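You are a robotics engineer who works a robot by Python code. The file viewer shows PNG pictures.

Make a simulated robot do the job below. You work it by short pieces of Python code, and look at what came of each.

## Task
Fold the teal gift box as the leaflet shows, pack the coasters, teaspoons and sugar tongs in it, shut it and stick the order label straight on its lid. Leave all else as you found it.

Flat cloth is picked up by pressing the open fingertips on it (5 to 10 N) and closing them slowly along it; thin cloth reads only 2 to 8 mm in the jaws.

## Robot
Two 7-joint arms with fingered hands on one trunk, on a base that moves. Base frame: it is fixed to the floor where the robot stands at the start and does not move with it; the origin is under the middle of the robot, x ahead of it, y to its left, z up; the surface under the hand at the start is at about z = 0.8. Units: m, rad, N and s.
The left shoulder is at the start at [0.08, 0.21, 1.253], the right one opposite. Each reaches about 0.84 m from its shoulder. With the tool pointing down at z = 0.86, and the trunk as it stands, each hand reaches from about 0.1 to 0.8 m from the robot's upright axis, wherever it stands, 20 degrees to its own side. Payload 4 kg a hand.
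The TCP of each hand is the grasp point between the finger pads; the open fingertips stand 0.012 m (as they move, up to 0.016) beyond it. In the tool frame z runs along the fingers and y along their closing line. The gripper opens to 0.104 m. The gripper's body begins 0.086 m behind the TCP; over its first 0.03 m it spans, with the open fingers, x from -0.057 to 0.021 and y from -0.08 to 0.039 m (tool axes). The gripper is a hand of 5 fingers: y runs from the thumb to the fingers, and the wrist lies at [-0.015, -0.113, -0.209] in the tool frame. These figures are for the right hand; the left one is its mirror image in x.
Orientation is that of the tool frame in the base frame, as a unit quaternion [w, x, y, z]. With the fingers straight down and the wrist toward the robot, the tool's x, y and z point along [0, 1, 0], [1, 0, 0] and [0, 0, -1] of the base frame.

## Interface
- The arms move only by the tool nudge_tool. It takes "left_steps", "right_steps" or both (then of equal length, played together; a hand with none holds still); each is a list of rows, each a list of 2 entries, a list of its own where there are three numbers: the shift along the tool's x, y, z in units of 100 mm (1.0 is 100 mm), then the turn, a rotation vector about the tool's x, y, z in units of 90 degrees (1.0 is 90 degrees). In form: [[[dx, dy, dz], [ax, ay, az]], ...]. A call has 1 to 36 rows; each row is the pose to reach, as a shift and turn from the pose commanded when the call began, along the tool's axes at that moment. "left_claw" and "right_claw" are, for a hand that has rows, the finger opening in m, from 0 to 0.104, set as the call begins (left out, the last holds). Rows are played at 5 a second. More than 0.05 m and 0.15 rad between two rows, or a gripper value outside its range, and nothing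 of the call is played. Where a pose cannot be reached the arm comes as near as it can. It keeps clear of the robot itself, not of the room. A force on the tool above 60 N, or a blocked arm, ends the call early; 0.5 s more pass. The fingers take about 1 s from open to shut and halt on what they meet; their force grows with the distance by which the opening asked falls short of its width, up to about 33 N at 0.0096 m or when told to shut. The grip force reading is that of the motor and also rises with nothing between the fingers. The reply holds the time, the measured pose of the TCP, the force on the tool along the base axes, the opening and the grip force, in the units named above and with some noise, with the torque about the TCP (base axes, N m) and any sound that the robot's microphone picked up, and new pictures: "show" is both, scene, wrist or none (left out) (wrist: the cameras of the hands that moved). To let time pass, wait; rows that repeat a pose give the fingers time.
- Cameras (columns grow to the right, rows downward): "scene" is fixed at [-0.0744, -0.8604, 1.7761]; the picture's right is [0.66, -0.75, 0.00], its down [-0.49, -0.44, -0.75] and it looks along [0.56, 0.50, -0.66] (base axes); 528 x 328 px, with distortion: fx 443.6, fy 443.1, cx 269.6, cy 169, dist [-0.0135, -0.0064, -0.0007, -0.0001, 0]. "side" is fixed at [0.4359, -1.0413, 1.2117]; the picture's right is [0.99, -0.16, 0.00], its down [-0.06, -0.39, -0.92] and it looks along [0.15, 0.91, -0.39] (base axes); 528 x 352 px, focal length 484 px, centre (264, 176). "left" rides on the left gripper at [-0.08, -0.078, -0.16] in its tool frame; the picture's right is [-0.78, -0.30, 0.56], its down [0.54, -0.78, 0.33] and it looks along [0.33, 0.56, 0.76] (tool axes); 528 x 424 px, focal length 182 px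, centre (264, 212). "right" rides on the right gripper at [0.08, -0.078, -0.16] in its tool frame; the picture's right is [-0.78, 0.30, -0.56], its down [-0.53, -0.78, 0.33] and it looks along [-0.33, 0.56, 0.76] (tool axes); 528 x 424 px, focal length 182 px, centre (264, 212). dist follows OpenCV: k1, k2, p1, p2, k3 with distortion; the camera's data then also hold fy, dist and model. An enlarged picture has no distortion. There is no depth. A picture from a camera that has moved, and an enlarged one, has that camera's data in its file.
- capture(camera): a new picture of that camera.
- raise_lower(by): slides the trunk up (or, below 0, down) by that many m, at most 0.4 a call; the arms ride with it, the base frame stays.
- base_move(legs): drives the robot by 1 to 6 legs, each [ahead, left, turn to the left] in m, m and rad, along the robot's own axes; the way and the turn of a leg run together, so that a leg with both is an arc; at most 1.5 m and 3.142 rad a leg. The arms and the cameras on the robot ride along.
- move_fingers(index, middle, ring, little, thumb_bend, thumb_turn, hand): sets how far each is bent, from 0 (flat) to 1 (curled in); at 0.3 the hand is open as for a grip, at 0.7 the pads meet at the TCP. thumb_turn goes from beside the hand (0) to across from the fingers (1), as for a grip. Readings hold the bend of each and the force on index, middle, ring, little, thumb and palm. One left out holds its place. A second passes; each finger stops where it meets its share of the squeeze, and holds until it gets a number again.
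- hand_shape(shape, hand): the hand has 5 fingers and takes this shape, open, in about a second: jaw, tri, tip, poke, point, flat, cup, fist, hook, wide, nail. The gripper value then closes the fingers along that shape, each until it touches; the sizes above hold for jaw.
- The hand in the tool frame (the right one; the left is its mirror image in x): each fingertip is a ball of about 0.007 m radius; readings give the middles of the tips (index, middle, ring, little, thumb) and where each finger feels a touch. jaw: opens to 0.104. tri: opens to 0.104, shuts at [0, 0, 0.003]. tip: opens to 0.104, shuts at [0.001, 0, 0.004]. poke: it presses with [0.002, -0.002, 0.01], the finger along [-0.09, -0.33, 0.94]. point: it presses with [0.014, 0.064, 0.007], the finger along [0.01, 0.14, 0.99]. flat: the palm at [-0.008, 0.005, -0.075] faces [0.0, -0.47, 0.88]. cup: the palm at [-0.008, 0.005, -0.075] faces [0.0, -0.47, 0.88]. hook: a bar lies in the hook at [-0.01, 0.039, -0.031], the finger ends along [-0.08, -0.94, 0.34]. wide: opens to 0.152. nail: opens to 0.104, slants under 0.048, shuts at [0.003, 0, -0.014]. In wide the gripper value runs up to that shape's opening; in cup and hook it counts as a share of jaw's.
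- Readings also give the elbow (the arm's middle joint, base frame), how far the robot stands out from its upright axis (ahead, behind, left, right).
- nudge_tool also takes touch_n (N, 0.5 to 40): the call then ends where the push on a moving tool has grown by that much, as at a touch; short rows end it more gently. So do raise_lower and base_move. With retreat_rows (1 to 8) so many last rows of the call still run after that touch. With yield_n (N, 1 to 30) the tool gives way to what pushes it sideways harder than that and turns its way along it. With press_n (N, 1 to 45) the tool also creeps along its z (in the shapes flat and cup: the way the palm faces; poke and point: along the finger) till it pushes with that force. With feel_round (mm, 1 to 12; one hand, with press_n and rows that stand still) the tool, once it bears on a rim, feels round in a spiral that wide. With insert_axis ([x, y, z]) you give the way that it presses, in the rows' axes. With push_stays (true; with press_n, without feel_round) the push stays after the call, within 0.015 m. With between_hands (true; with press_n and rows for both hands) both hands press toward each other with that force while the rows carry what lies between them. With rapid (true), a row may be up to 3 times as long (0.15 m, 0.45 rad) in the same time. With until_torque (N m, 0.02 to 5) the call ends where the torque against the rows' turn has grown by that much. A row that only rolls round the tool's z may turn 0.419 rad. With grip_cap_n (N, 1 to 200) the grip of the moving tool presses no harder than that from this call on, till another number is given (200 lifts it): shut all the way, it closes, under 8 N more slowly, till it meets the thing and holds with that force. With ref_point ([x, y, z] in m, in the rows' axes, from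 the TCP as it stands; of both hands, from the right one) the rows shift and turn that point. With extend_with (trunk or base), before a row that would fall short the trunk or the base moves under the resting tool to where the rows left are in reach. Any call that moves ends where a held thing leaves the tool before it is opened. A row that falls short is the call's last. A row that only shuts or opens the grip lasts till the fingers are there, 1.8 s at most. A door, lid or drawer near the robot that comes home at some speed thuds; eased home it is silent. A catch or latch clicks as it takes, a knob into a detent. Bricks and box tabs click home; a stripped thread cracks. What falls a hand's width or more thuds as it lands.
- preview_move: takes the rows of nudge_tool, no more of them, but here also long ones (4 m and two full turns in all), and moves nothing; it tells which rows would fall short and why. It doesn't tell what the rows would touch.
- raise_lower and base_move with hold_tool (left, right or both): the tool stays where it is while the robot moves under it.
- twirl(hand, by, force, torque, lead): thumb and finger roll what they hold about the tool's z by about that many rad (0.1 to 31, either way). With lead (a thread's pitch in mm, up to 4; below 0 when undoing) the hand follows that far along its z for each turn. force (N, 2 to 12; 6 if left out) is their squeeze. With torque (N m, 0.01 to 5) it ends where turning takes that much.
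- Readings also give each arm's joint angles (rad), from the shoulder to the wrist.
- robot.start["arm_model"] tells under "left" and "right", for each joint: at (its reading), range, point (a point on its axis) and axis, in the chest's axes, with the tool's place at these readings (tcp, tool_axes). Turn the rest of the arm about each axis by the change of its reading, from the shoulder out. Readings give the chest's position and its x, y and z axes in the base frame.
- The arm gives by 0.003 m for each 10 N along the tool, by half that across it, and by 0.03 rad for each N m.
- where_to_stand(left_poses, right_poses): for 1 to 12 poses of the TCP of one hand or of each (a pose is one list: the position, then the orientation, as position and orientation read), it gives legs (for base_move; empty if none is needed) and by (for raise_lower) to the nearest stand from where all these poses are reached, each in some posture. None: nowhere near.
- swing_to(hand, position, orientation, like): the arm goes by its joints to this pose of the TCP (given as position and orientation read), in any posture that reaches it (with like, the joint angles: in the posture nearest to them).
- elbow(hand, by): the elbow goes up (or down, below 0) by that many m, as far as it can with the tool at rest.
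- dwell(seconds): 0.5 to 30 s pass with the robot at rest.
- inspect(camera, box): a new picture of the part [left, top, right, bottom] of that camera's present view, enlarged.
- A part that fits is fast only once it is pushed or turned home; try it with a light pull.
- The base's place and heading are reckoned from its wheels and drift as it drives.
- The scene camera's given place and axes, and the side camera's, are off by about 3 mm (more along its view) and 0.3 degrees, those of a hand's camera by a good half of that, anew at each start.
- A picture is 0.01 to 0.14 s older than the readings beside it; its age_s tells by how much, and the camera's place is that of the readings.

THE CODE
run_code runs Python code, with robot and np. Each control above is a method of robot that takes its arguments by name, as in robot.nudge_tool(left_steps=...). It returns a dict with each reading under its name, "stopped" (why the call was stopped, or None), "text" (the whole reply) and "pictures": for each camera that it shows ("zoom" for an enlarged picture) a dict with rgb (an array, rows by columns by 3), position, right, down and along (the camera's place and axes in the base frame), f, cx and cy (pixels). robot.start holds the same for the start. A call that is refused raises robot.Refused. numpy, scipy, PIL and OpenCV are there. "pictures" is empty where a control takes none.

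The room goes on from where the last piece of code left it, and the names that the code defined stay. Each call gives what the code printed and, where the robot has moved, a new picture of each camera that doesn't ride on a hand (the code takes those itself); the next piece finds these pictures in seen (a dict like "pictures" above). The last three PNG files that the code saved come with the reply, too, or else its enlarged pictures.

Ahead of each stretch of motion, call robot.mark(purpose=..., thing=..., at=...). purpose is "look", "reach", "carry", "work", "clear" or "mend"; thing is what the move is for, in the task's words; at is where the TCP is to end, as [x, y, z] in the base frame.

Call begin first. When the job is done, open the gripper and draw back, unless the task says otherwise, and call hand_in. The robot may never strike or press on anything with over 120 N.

Request:
begin()

```text
The code runs in /workdir/runs/start0.
time: 0.0
left_position: [0.5565, 0.0951, 1.0516]
left_orientation: [-0.001, 0.707, 0.707, -0.001]
left_ft_force: [0.0, 0.0, 0.4]
left_moment: [-0.03, 0.03, 0.01]
left_grip_width: 0.1035
left_grip_force: 0.2
left_shape: jaw
left_bend: [0.3, 0.3, 0.3, 0.3, 0.3, 0.97]
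left_finger forces: [0.0, 0.0, 0.0, 0.1, 0.0, 0.1]
left_fingertips: [[-0.006, 0.058, 0.0029], [0.0108, 0.0592, 0.0038], [0.0289, 0.0607, -0.0008], [0.0438, 0.0573, -0.0191], [0.0003, -0.0581, 0.0027]]
left_joint angles: [-0.194, 0.763, -0.101, 1.663, -0.106, -1.799, 0.232]
left_elbow: [0.2705, 0.1756, 1.023]
right_position: [0.3644, -0.3327, 1.0032]
right_orientation: [-0.002, 0.707, 0.707, -0.001]
right_ft_force: [0.2, 0.0, 0.2]
right_moment: [0.02, 0.0, 0.02]
right_grip_width: 0.1037
right_grip_force: 0.0
right_shape: jaw
right_bend: [0.3, 0.3, 0.3, 0.3, 0.3, 0.97]
right_finger forces: [0.0, 0.1, 0.0, 0.0, 0.0, 0.0]
right_fingertips: [[0.0058, 0.0584, 0.0028], [-0.0104, 0.0586, 0.0042], [-0.0274, 0.0589, 0.0001], [-0.0431, 0.057, -0.0195], [-0.0003, -0.0589, 0.002]]
right_joint angles: [0.421, 0.274, 0.286, 2.257, 0.363, -1.984, -0.478]
right_elbow: [0.1376, -0.2296, 0.9576]
trunk travel left (down, up): [-0.628, 0.212]
robot x, y, heading: [-0.0019, 0.0019, 0.001]
stands out: [0.633, 0.27, 0.285, 0.395]
chest position: [0.0031, -0.0004, 1.2532]
chest axes: [[1.0, 0.0, -0.0023], [0.0, 1.0, 0.0006], [0.0023, -0.0006, 1.0]]
at 0 s; pictures: scene, side
```

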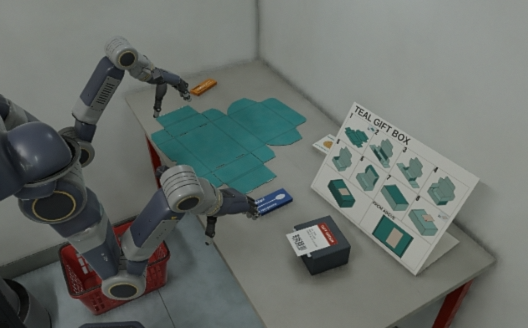

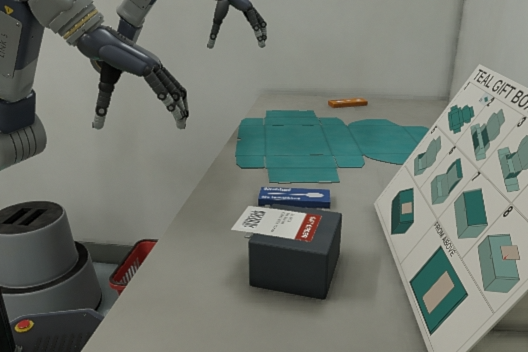

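```python
import cv2, json
from PIL import Image
print(robot.start.keys())
print(robot.start['arm_model'])
def save(p,name):
    Image.fromarray(np.asarray(p['rgb']).astype(np.uint8)).save(name)
def insp(cam,box,name=None):
    r=robot.inspect(camera=cam,box=box)
    p=r['pictures']['zoom']
    if name: save(p,name)
    return p
p=insp('scene',[305,95,485,280],'a.png'); print(p['rgb'].shape,{k:v for k,v in p.items() if k!='rgb'})
p=insp('scene',[140,70,340,220],'b.png'); print(p['rgb'].shape)
p=insp('side',[220,85,440,215],'c.png'); print(p['rgb'].shape)
```

```text
dict_keys(['stopped', 'text', 'time', 'left_position', 'left_orientation', 'left_ft_force', 'left_moment', 'left_grip_width', 'left_grip_force', 'left_shape', 'left_bend', 'left_finger forces', 'left_fingertips', 'left_joint angles', 'left_elbow', 'right_position', 'right_orientation', 'right_ft_force', 'right_moment', 'right_grip_width', 'right_grip_force', 'right_shape', 'right_bend', 'right_finger forces', 'right_fingertips', 'right_joint angles', 'right_elbow', 'trunk travel left (down, up)', 'robot x, y, heading', 'stands out', 'chest position', 'chest axes', 'pictures', 'arm_model'])
{'left': {'at': [-0.19443, 0.76323, -0.10071, 1.66382, -0.10629, -1.79909, 0.23213], 'range': [[-1.8675, 1.8675], [-1.15192, 2.16421], [-2.56563, 2.56563], [0.03491, 2.56563], [-2.86234, 2.86234], [-2.00713, 2.00713], [-3.00197, 3.00197]], 'point': [[0.077, 0.2107, 0.0702], [0.0771, 0.2107, 0.0002], [0.1383, 0.1987, -0.0647], [0.2674, 0.1753, -0.2299], [0.312, 0.1569, -0.1445], [0.4381, 0.1113, 0.0092], [0.4804, 0.1113, -0.0465]], 'axis': [[-0.0023, 0.0006, 1.0], [-0.1931, -0.9812, 0.0001], [-0.6799, 0.1339, 0.7209], [-0.2633, -0.9622, -0.0696], [-0.6182, 0.2236, -0.7535], [-0.1833, -0.9733, -0.1385], [-0.6046, 0.0005, 0.7965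]], 'slides': [False, False, False, False, False, False, False], 'tcp': [0.5523, 0.0962, -0.1996], 'tool_axes': [[0.0, 1.0, -0.0006], [1.0, 0.0, 0.0035], [0.0035, -0.0006, -1.0]]}, 'right': {'at': [0.42132, 0.27437, 0.28623, 2.25723, 0.3625, -1.98496, -0.47805], 'range': [[-1.8675, 1.8675], [-1.15192, 2.16421], [-2.56563, 2.56563], [0.03491, 2.56563], [-2.86234, 2.86234], [-2.00713, 2.00713], [-3.00197, 3.00197]], 'point': [[0.077, -0.2093, 0.0704], [0.0771, -0.2093, 0.0004], [0.0996, -0.2193, -0.0862], [0.1374, -0.23, -0.2934], [0.1631, -0.2606, -0.2039], [0.2456, -0.3464, -0.0382], [0.2879, -0.3465, -0.094]], 'axis': [[0.0023, -0.0006, -1.0], [-0.4089, -0.9126, -0.0004], [0.2494, -0.1113, -0.962], [-0.6401, -0.7644, -0.0775], [0.4041, -0.4208, 0.8122], [-0.3668, -0.888, -0.2775], [0.6045, -0.0007, -0.7966]], 'slides': [False, False, False, False, False, False, False], 'tcp': [0.3597, -0.3316, -0.2471], 'tool_axes': [[0.0003, 1.0, -0.0007], [1.0, -0.0003, 0.0033], [0.0033, -0.0007, -1.0]]}}
(328, 528, 3) {'position': array([-0.0744, -0.8604,  1.7761]), 'right': array([ 0.6619, -0.7496,  0.    ]), 'down': array([-0.494 , -0.4362, -0.7521]), 'along': array([ 0.5638,  0.4978, -0.659 ]), 'f': 782.5, 'cx': 42.5, 'cy': 131.0, 'age_s': 0.028}
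(328, 528, 3)
(352, 528, 3)
at 0 s; pictures: a.png, b.png, c.png
```

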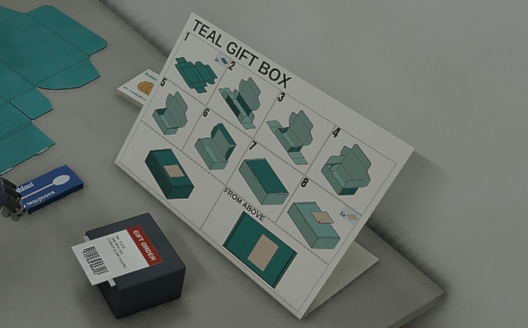

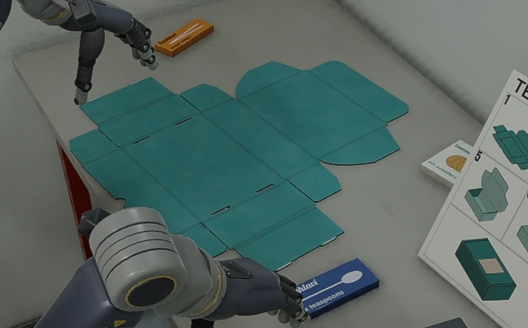

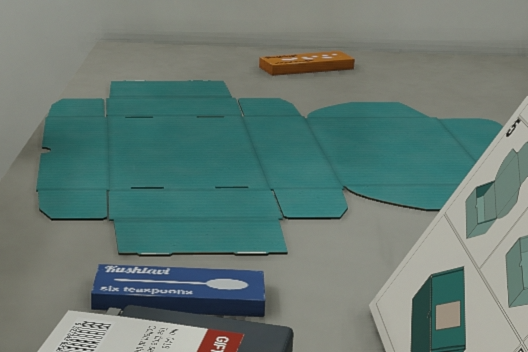

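```python
def big(p,name,s=2):
    im=Image.fromarray(np.asarray(p['rgb']).astype(np.uint8)); im=im.resize((im.width*s,im.height*s),Image.LANCZOS); im.save(name)
p=insp('scene',[335,105,415,175]); big(p,'a.png')
p=insp('scene',[380,140,470,215]); big(p,'b.png')
p=insp('scene',[320,140,410,215]); big(p,'c.png')
```

```text
at 0 s; pictures: a.png, b.png, c.png
```

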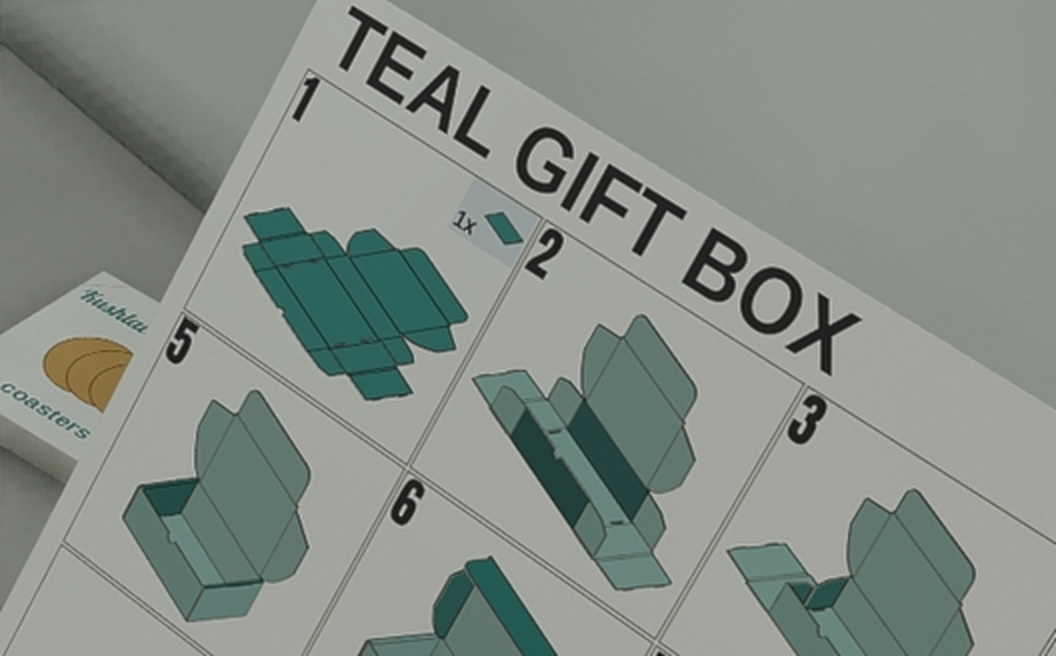

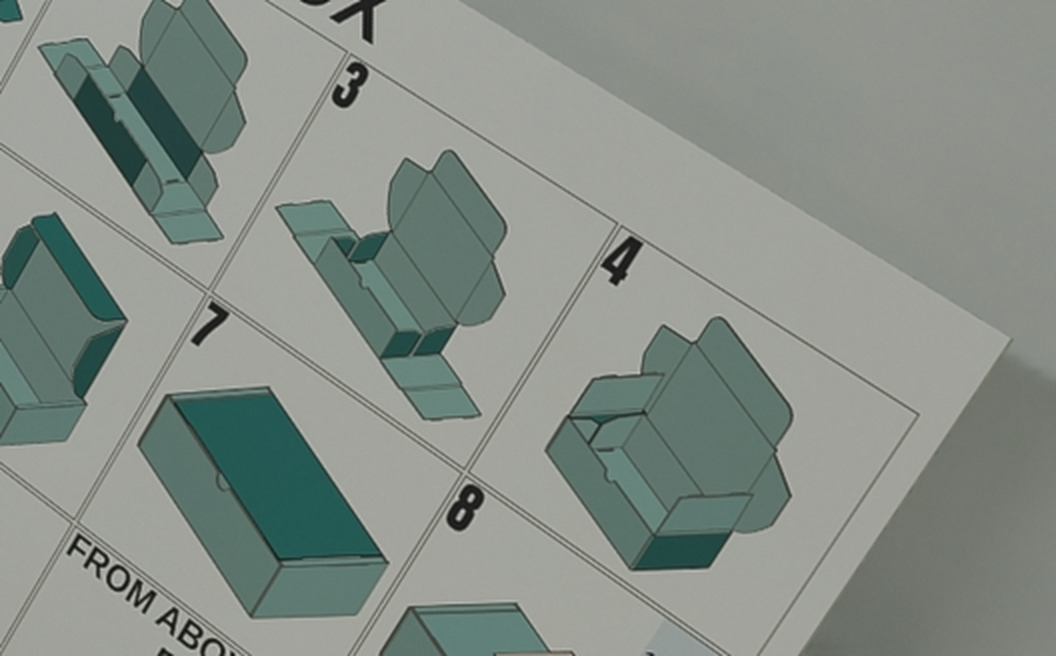

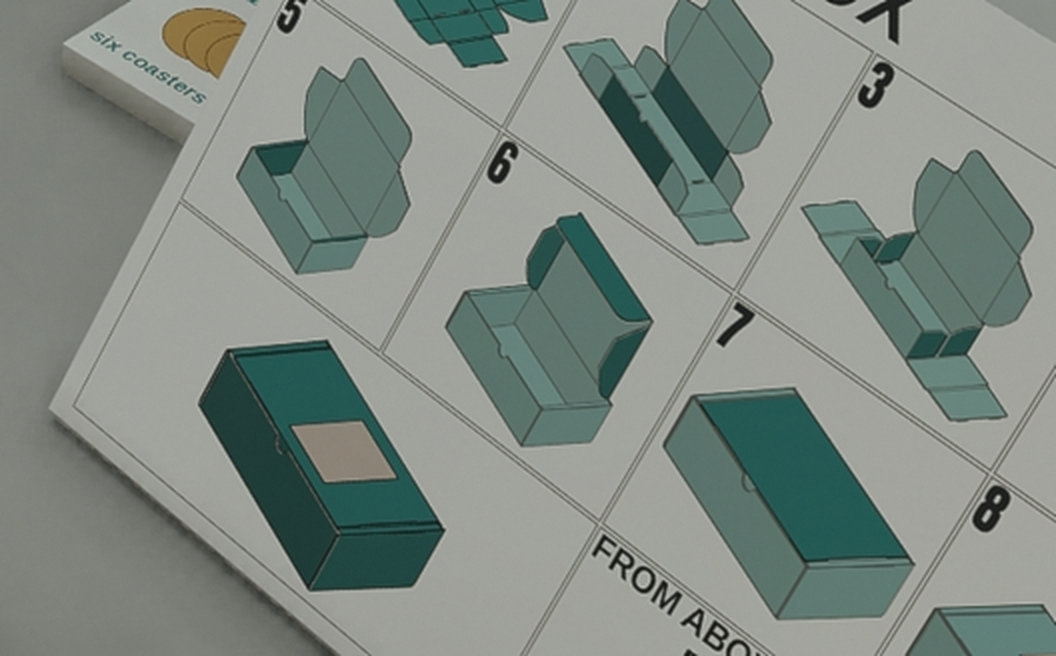

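```python
p=insp('scene',[365,190,455,270]); big(p,'a.png')
for c in ['left','right']:
    r=robot.capture(camera=c); big(r['pictures'][c],c+'.png')
```

```text
at 0 s; pictures: a.png, left.png, right.png
```

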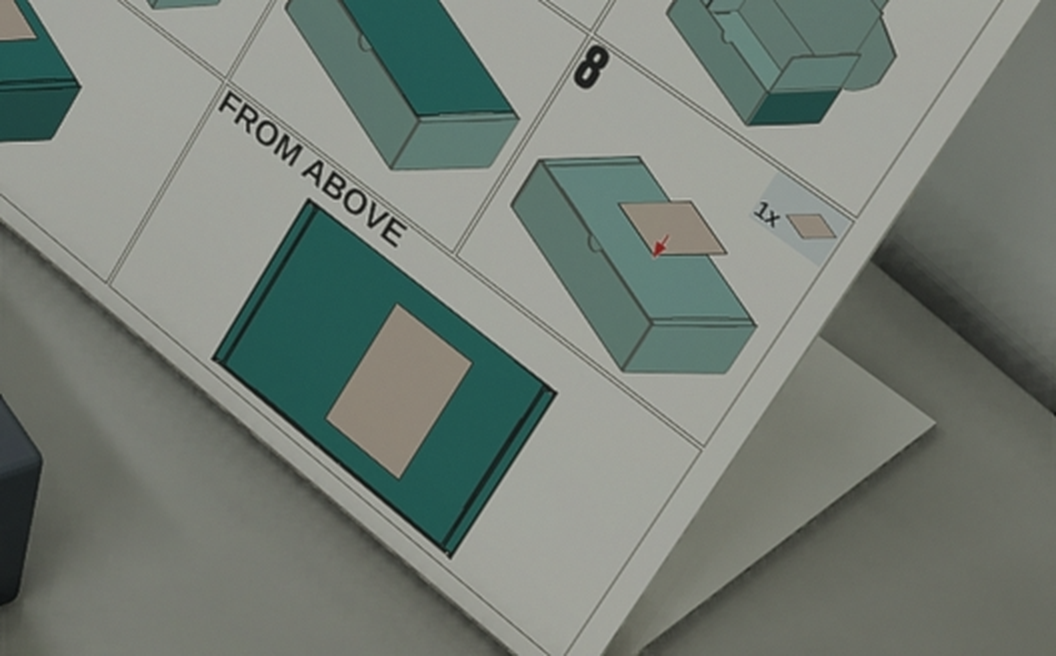

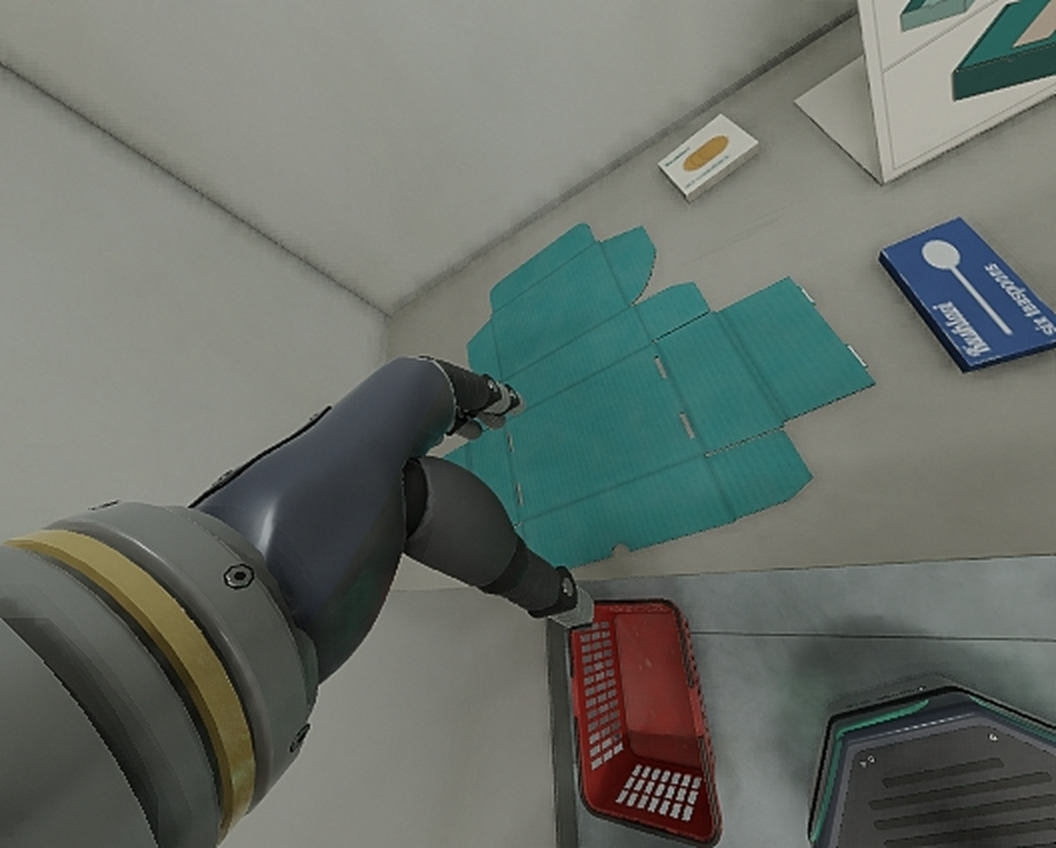

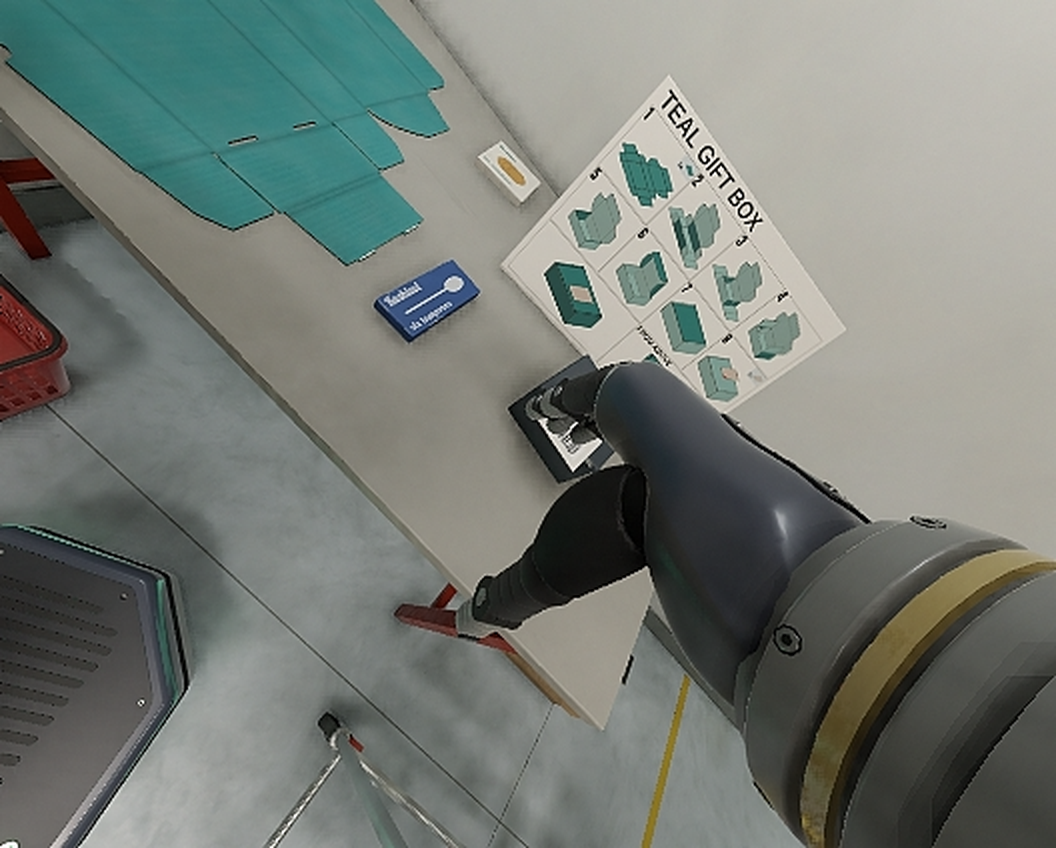

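```python
from scipy.spatial.transform import Rotation as Rot
def proj(p,P):
    P=np.atleast_2d(np.asarray(P,float))-np.asarray(p['position'])
    x=P@np.asarray(p['right']); y=P@np.asarray(p['down']); z=P@np.asarray(p['along'])
    u=x/z; v=y/z
    if 'dist' in p and p['dist'] is not None:
        k1,k2,p1,p2,k3=p['dist']; r2=u*u+v*v
        rad=1+k1*r2+k2*r2**2+k3*r2**3
        u,v=u*rad+2*p1*u*v+p2*(r2+2*u*u), v*rad+p1*(r2+2*v*v)+2*p2*u*v
    return np.stack([p['f']*u+p['cx'],p.get('fy',p['f'])*v+p['cy']],-1)
def ray(p,px):
    u=(px[0]-p['cx'])/p['f']; v=(px[1]-p['cy'])/p.get('fy',p['f'])
    if 'dist' in p and p['dist'] is not None:
        K=np.eye(3); uv=cv2.undistortPoints(np.array([[[u,v]]],float),K,np.array(p['dist'],float))[0,0]; u,v=uv
    d=np.asarray(p['along'])+u*np.asarray(p['right'])+v*np.asarray(p['down'])
    return np.asarray(p['position'],float), d/np.linalg.norm(d)
def onz(p,px,z):
    o,d=ray(p,px); return o+d*(z-o[2])/d[2]
def tri(obs):
    A=np.zeros((3,3)); b=np.zeros(3)
    for p,px in obs:
        o,d=ray(p,px); M=np.eye(3)-np.outer(d,d); A+=M; b+=M@o
    X=np.linalg.solve(A,b)
    return X,[float(np.linalg.norm((np.eye(3)-np.outer(ray(p,px)[1],ray(p,px)[1]))@(X-ray(p,px)[0]))) for p,px in obs]
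full={}
for c in ['scene','side','left','right']:
    full[c]=robot.capture(camera=c)['pictures'][c]
    print(c,{k:v for k,v in full[c].items() if k!='rgb'})
def tiles(cam,region,zoom=4):
    # returns list of zoom pics covering region in pixel
    H,W=full[cam]['rgb'].shape[:2]
    w,h=W/zoom,H/zoom
    l,t,r,b=region
    out=[]
    nx=max(1,int(np.ceil((r-l)/(w*0.9)))); ny=max(1,int(np.ceil((b-t)/(h*0.9))))
    for i in range(nx):
        for j in range(ny):
            cx=l+(i+0.5)*(r-l)/nx; cy=t+(j+0.5)*(b-t)/ny
            x0=int(np.clip(cx-w/2,0,W-w)); y0=int(np.clip(cy-h/2,0,H-h))
            out.append(insp(cam,[x0,y0,int(x0+w),int(y0+h)]))
    return out
def ortho(pics,z,xr,yr,res=0.0005,grid=0.05,name=None):
    # picture: up = +x, left = +y
    xs=np.arange(xr[1],xr[0],-res); ys=np.arange(yr[1],yr[0],-res)
    X,Y=np.meshgrid(xs,ys,indexing='ij')
    P=np.stack([X.ravel(),Y.ravel(),np.full(X.size,z)],-1)
    out=np.zeros((len(xs),len(ys),3),np.float32); best=np.zeros((len(xs),len(ys)))
    for p in pics:
        uv=proj(p,P).reshape(len(xs),len(ys),2).astype(np.float32)
        zc=((P-np.asarray(p['position']))@np.asarray(p['along'])).reshape(len(xs),len(ys))
        H,W=p['rgb'].shape[:2]
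        m=np.minimum(np.minimum(uv[...,0],W-1-uv[...,0]),np.minimum(uv[...,1],H-1-uv[...,1]))*(zc>0)
        im=cv2.remap(np.asarray(p['rgb']).astype(np.float32),uv[...,0],uv[...,1],cv2.INTER_CUBIC)
        sel=m>best; out[sel]=im[sel]; best[sel]=m[sel]
    out=np.clip(out*1.35,0,255).astype(np.uint8).copy()
    if grid:
        for x in np.arange(np.ceil(xr[0]/grid)*grid,xr[1],grid):
            r=int(round((xr[1]-x)/res)); cv2.line(out,(0,r),(12,r),(255,255,0),1); cv2.putText(out,'%.2f'%x,(14,r+4),0,0.4,(255,255,0),1)
            for y in np.arange(np.ceil(yr[0]/grid)*grid,yr[1],grid):
                c=int(round((yr[1]-y)/res)); cv2.drawMarker(out,(c,r),(255,255,0),cv2.MARKER_CROSS,5,1)
        for y in np.arange(np.ceil(yr[0]/grid)*grid,yr[1],grid):
            c=int(round((yr[1]-y)/res)); cv2.putText(out,'%.2f'%y,(c-14,12),0,0.4,(255,255,0),1)
    if name: Image.fromarray(out).save(name)
    return out
T={}
T['scene']=tiles('scene',[130,60,370,290],4)
T['side']=tiles('side',[200,85,450,310],4)
T['left']=tiles('left',[200,40,528,310],3)
T['right']=tiles('right',[0,0,320,260],3)
for c in ['scene','left','right']:
    ortho(T[c],0.80,(0.35,1.05),(-0.25,0.55),0.0008,name=c+'_o.png')
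```

```text
scene {'position': array([-0.0744, -0.8604,  1.7761]), 'right': array([ 0.6619, -0.7496,  0.    ]), 'down': array([-0.494 , -0.4362, -0.7521]), 'along': array([ 0.5638,  0.4978, -0.659 ]), 'f': 443.6, 'cx': 269.6, 'cy': 169.0, 'fy': 443.1, 'dist': array([-0.0135, -0.0064, -0.0007, -0.0001,  0.    ]), 'model': 'radial', 'age_s': 0.028}
side {'position': array([ 0.4359, -1.0413,  1.2117]), 'right': array([ 0.9868, -0.162 ,  0.    ]), 'down': array([-0.0639, -0.3889, -0.9191]), 'along': array([ 0.1489,  0.9069, -0.3941]), 'f': 483.6, 'cx': 264.0, 'cy': 176.0, 'age_s': 0.032}
left {'position': array([0.4806, 0.0142, 1.2117]), 'right': array([-0.2972, -0.7762, -0.5559]), 'down': array([-0.7772,  0.535 , -0.3314]), 'along': array([ 0.5547,  0.3336, -0.7623]), 'f': 182.1, 'cx': 264.0, 'cy': 212.0, 'age_s': 0.027}
right {'position': array([ 0.2867, -0.2526,  1.1637]), 'right': array([ 0.2962, -0.7764,  0.5564]), 'down': array([-0.7776, -0.5343, -0.3314]), 'along': array([ 0.5545, -0.3345, -0.762 ]), 'f': 182.1, 'cx': 264.0, 'cy': 212.0, 'age_s': 0.031}
at 0 s; pictures: scene_o.png, left_o.png, right_o.png
```

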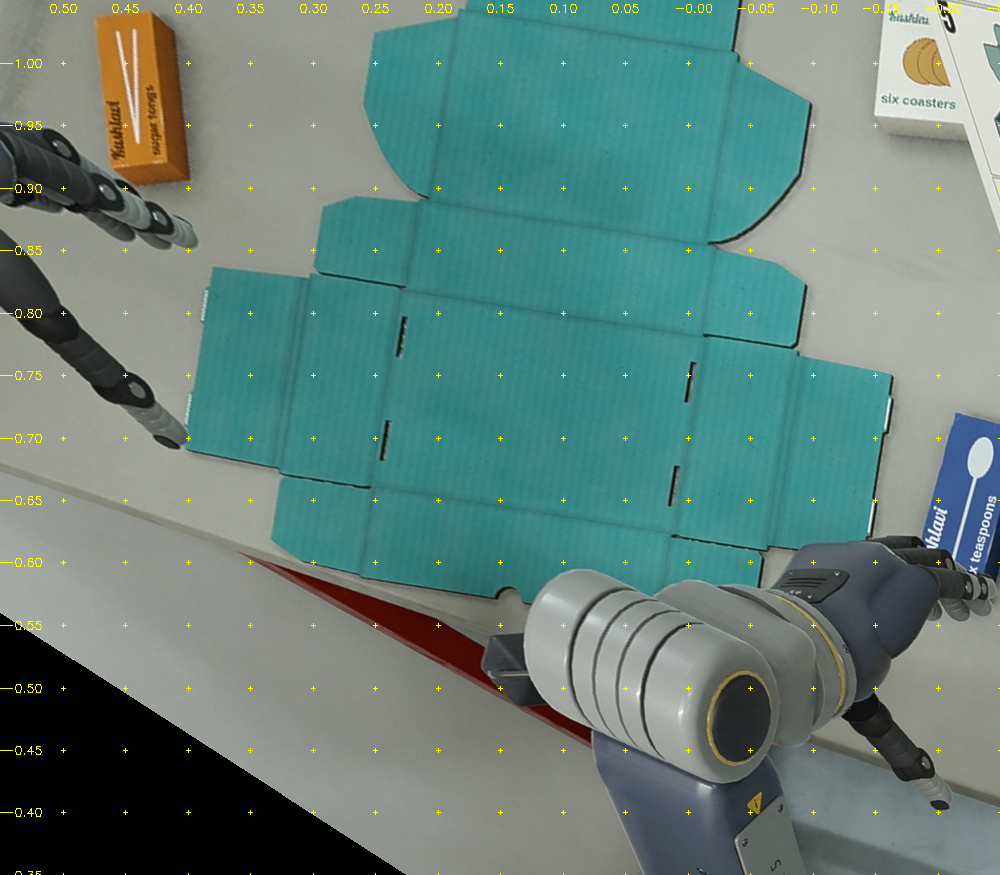

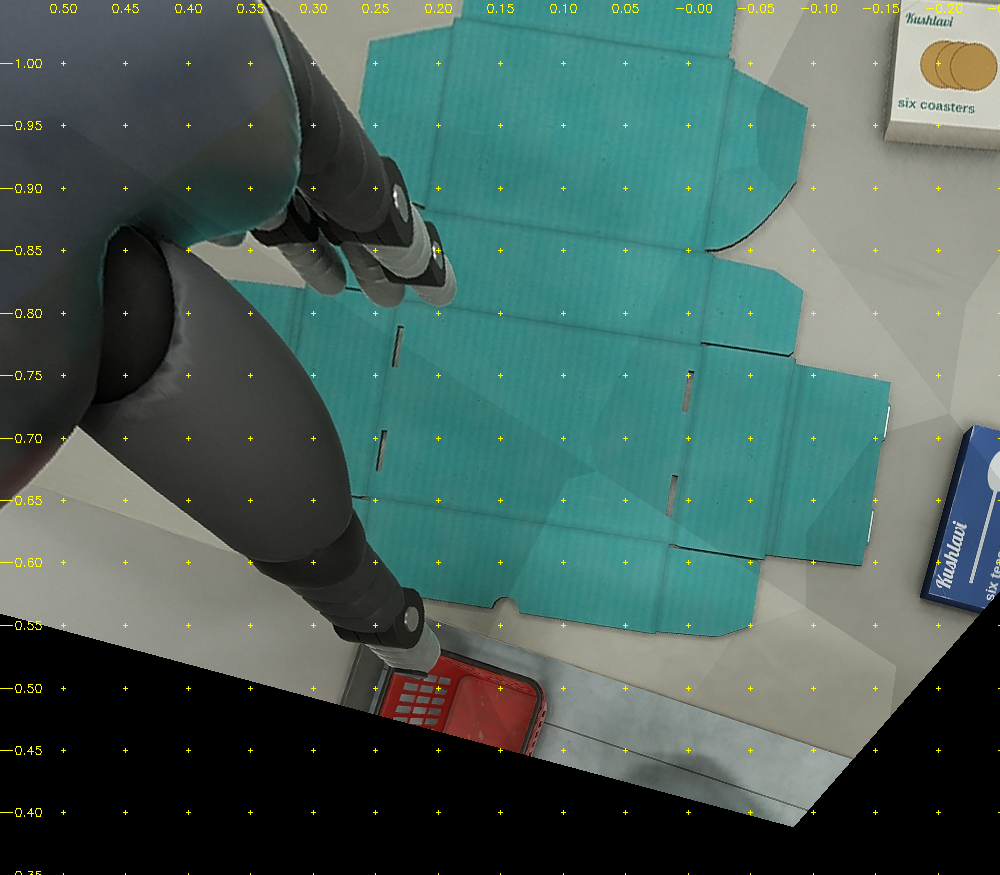

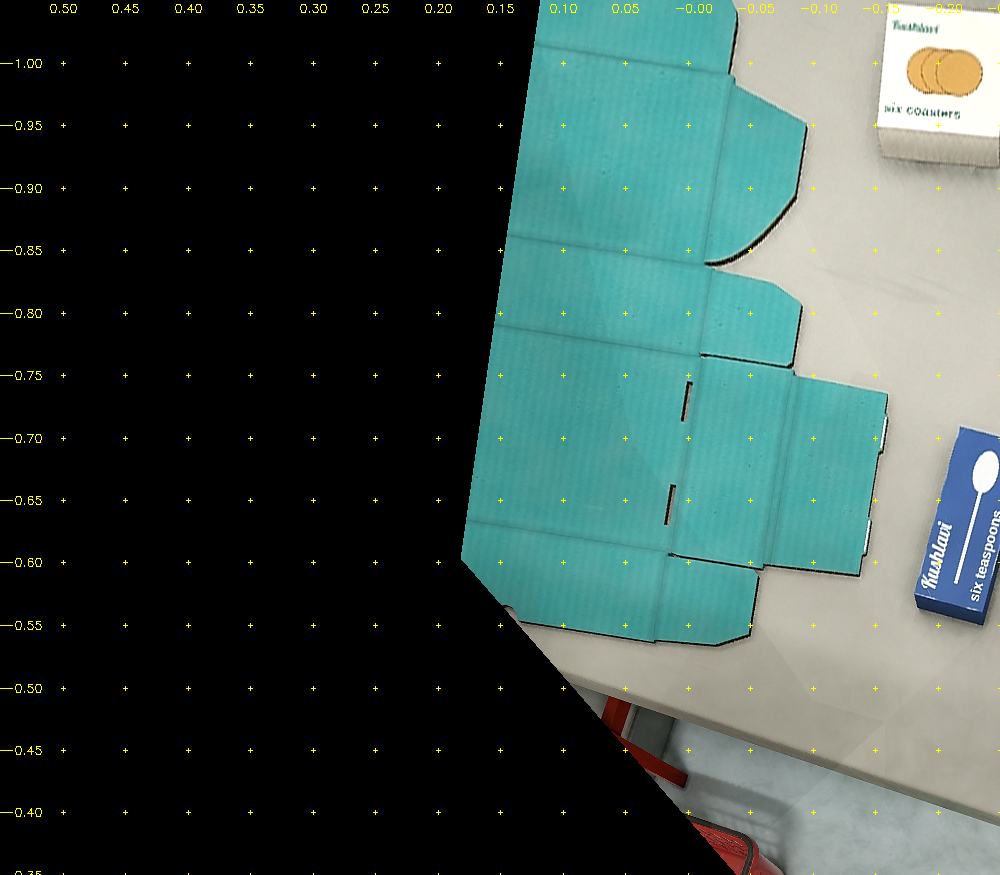

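```python
p=insp('side',[230,140,318,198]); big(p,'a.png')
p=insp('side',[305,135,393,193]); big(p,'b.png')
p=insp('side',[230,98,318,156]); big(p,'c.png')
```

```text
at 0 s; pictures: a.png, b.png, c.png
```

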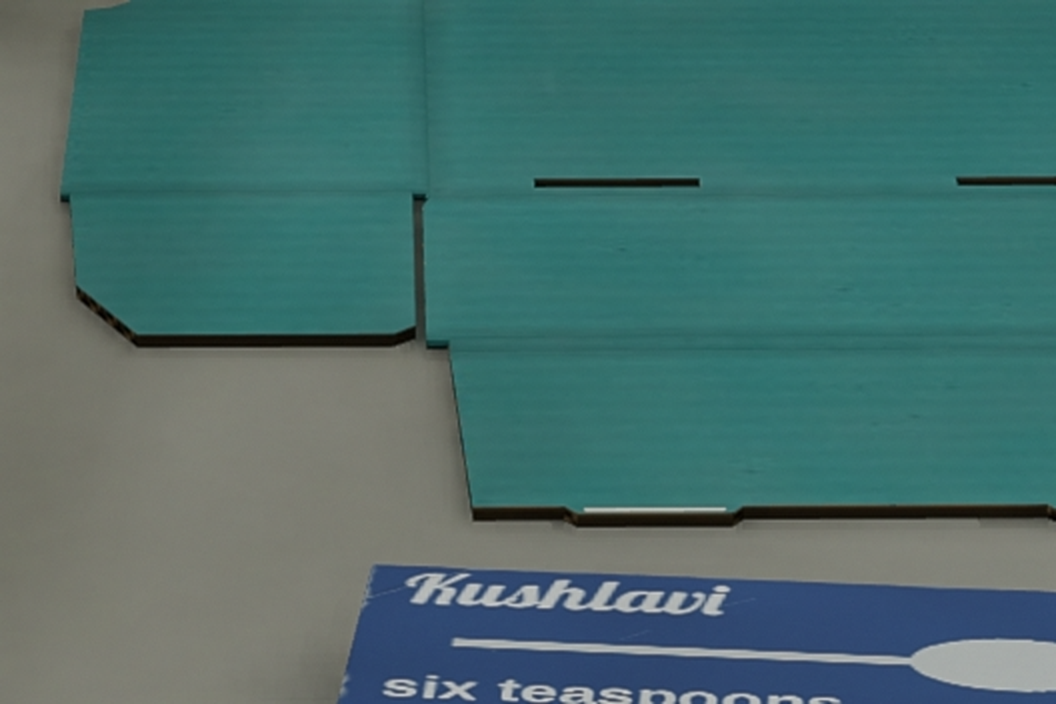

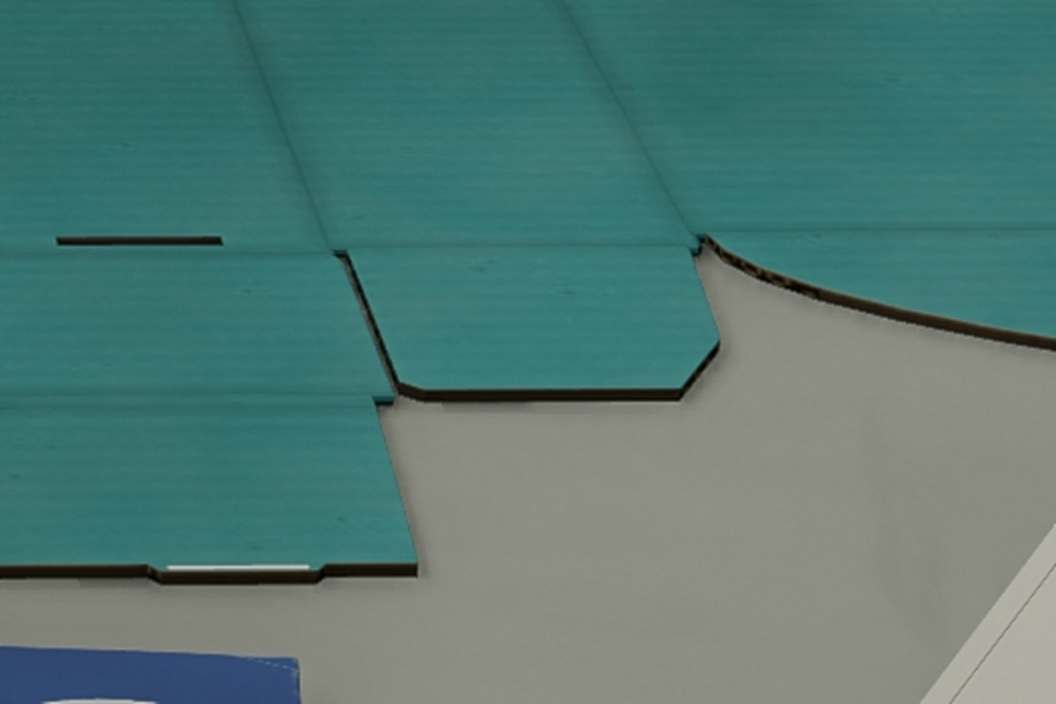

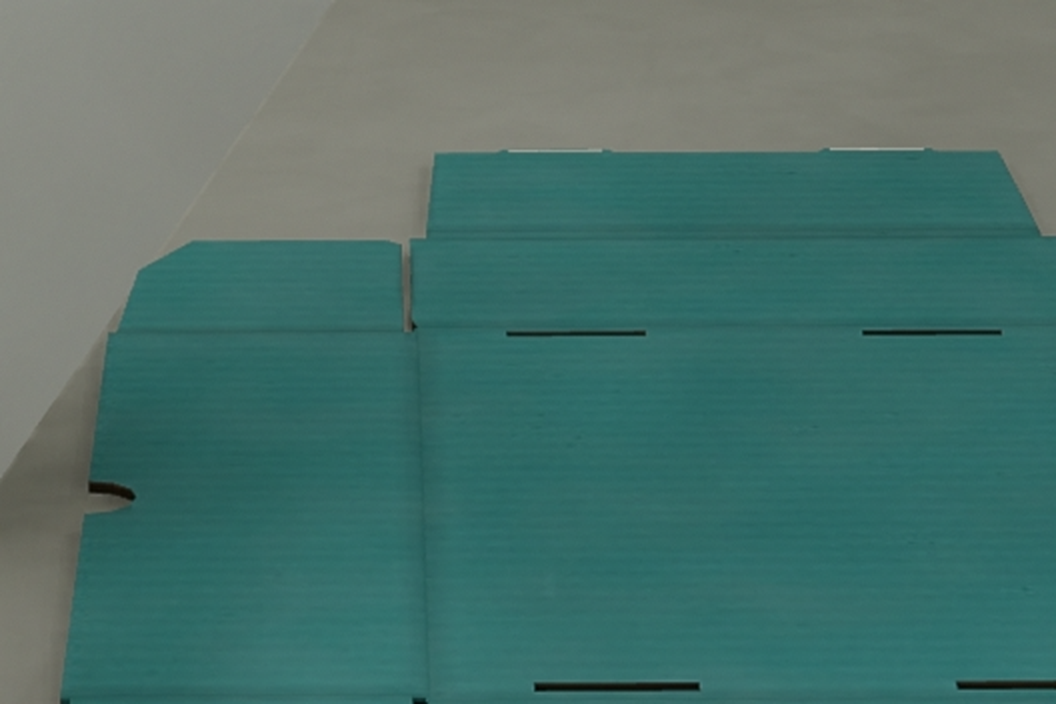

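```python
T['scene']=tiles('scene',[110,50,500,328],4)
T['side']=tiles('side',[80,85,528,352],4)
_=ortho(T['scene'],0.80,(0.1,1.35),(-0.95,0.75),0.0014,grid=0.1,name='a.png')
_=ortho(T['side'],0.80,(0.45,1.2),(-0.3,0.6),0.0008,grid=0.05,name='b.png')
_=ortho(T['scene'],0.80,(0.45,1.2),(-0.3,0.6),0.0008,grid=0.05,name='c.png')
```

```text
at 0 s; pictures: a.png, b.png, c.png
```

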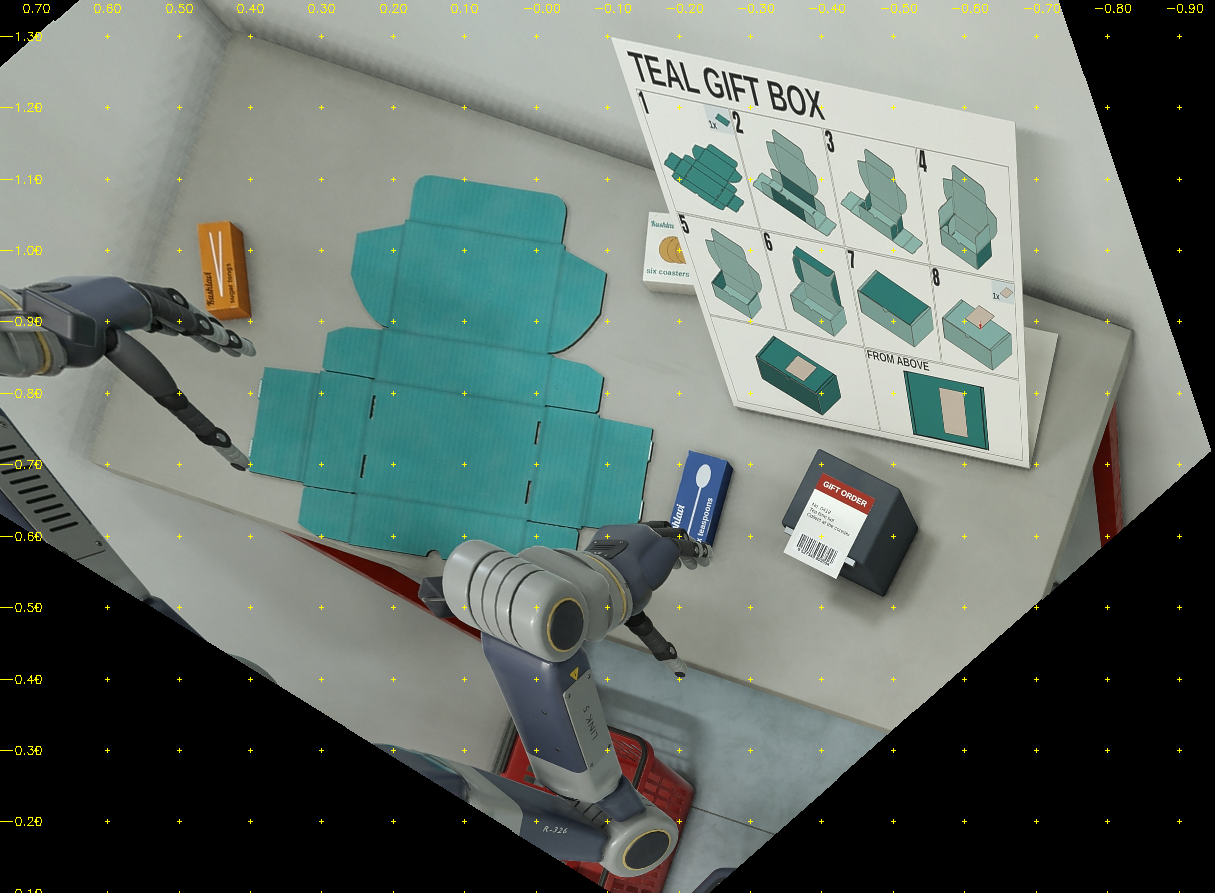

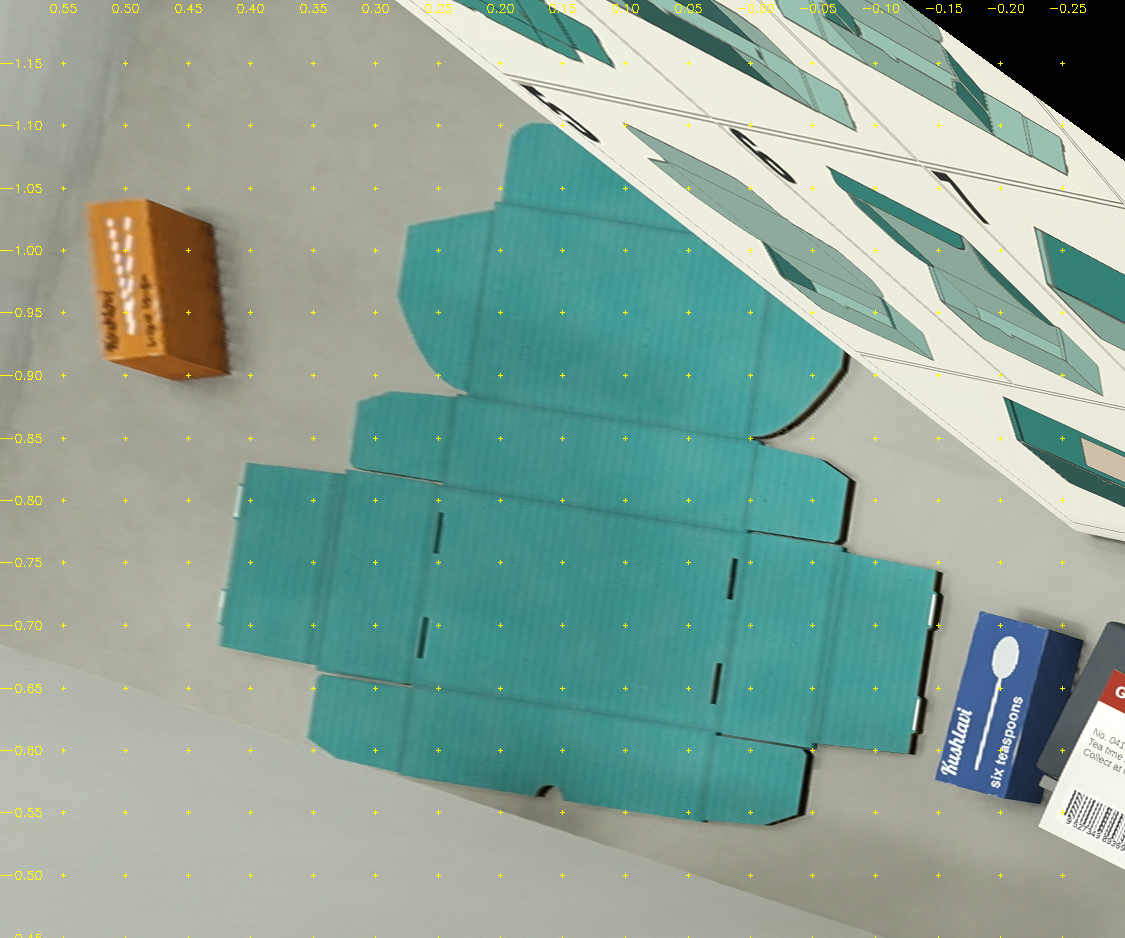

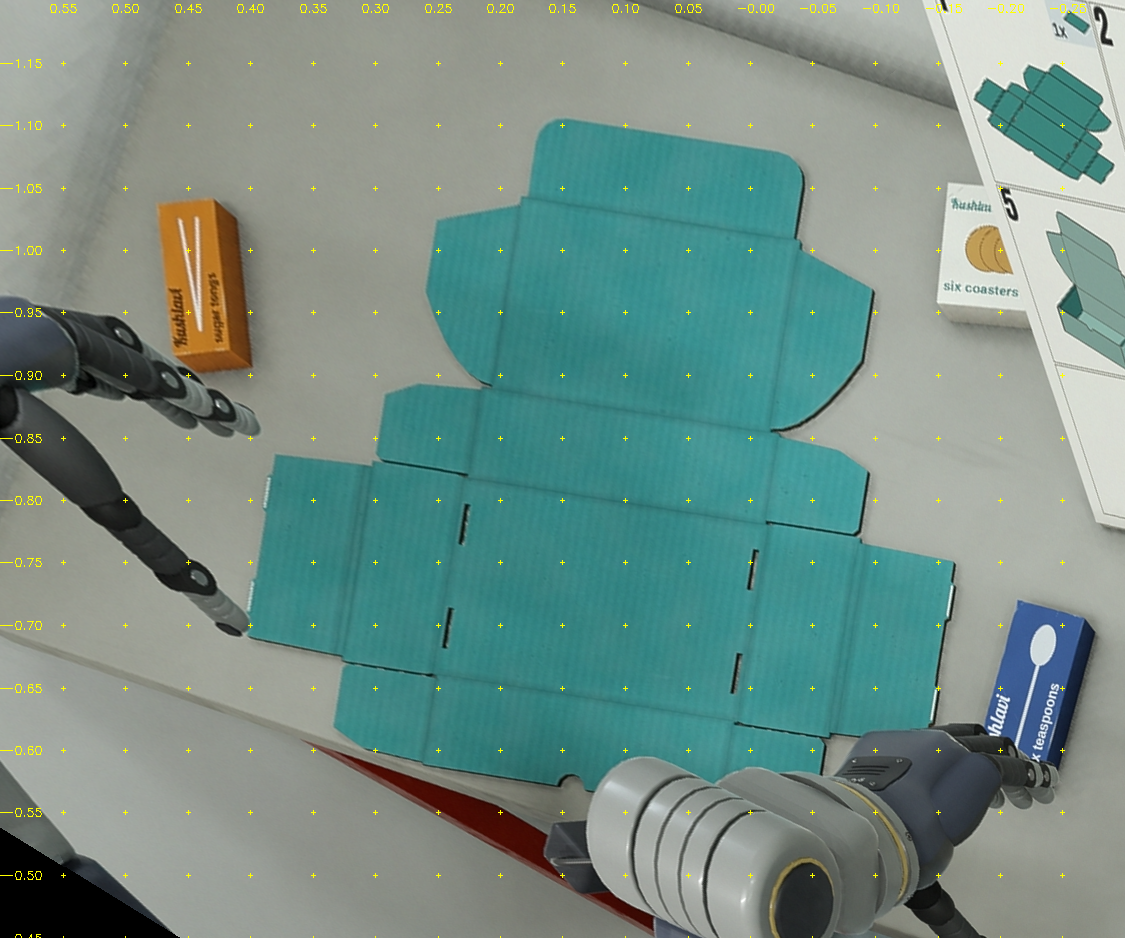

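```python
def teal(im):
    im=im.astype(np.float32); s=im.sum(-1)+30
    return np.clip((im[...,1]-im[...,0])/s/0.22,0,1)*np.clip(im[...,1]/90,0,1)
res=0.0004; xr=(0.45,1.2); yr=(-0.3,0.6)
O={c:ortho(T[c],0.80,xr,yr,res,grid=0) for c in T}
TL={c:teal(O[c]) for c in O}
pts={'A':(275,455),'B':(248,636),'C':(955,562),'LB':(465,524),'LF':(447,628),'RB':(754,569),'RF':(737,673),'D':(521,197),'E':(860,538),'F':(873,292),'G':(437,221),'H':(385,392),'I':(868,474),'J':(800,241),'K':(335,728),'L':(545,122),'M':(795,158)}
obs={}
for k,(c0,r0) in pts.items():
    c0*=2;r0*=2
    tp=TL['scene'][r0-55:r0+55,c0-55:c0+55]
    obs[k]={'scene':np.array([xr[1]-r0*res,yr[1]-c0*res])}
    for c in ['side','left','right']:
        S=70
        w=TL[c][r0-55-S:r0+55+S,c0-55-S:c0+55+S]
        m=cv2.matchTemplate(w,tp,cv2.TM_CCOEFF_NORMED); _,mx,_,loc=cv2.minMaxLoc(m)
        d=np.array([-(loc[1]-S)*res,-(loc[0]-S)*res])
        print(k,c,round(mx,2),np.round(d*1000,1),end=' | ')
        if mx>0.75: obs[k][c]=obs[k]['scene']+d
    print()
```

```text
A side 0.99 [-6.8 22.4] | A left 0.84 [-10.4 -24. ] | A right 0.0 [28. 28.] | 
B side 0.99 [-7.6 21.6] | B left 0.3 [14.  -8.8] | B right 0.0 [28. 28.] | 
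C side 1.0 [-6.8 14.4] | C left 0.99 [-6.8  0.4] | C right 1.0 [-15.6   3.2] | 
LB side 0.66 [-6.4 23.2] | LB left 0.97 [-7.6  3.2] | LB right 0.0 [28. 28.] | 
LF side 0.69 [-8.4 22.4] | LF left 0.98 [-8.   3.2] | LF right 0.0 [28. 28.] | 
RB side 0.92 [-7.2 16.8] | RB left 0.98 [-6.8  2. ] | RB right 0.98 [-15.2   3.2] | 
RF side 0.96 [-7.6 16.4] | RF left 0.97 [-7.6  2. ] | RF right 0.98 [-14.8   3.2] | 
D side 1.0 [-4.  20.8] | D left 1.0 [-6.4  3.6] | D right 0.0 [28. 28.] | 
E side 0.99 [-6.8 15.2] | E left 0.99 [-6.8  2. ] | E right 0.99 [-15.6   3.6] | 
F side 0.79 [14.  2.] | F left 1.0 [-4.8  2. ] | F right 1.0 [-17.2   3.6] | 
G side 1.0 [-4. 22.] | G left 1.0 [-6.8  3.6] | G right 0.0 [28. 28.] | 
H side 1.0 [-6.  21.2] | H left 0.49 [-28.   -0.4] | H right 0.0 [28. 28.] | 
I side 1.0 [-5.6 15.6] | I left 1.0 [-6.  2.] | I right 1.0 [-15.6   3.6] | 
J side 0.73 [28.  20.8] | J left 0.99 [-4.8  3.2] | J right 1.0 [-17.6   3.2] | 
K side 1.0 [-8.8 20. ] | K left 0.31 [ 28.  -21.2] | K right 0.0 [28. 28.] | 
L side 1.0 [-3.2 20.8] | L left 1.0 [-6.   3.6] | L right 0.22 [-28. -28.] | 
M side 0.9 [-25.2  28. ] | M left 1.0 [-4.8  2.8] | M right 1.0 [-18.4   3.2] |
at 0 s; pictures: none, as the robot has not moved
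```

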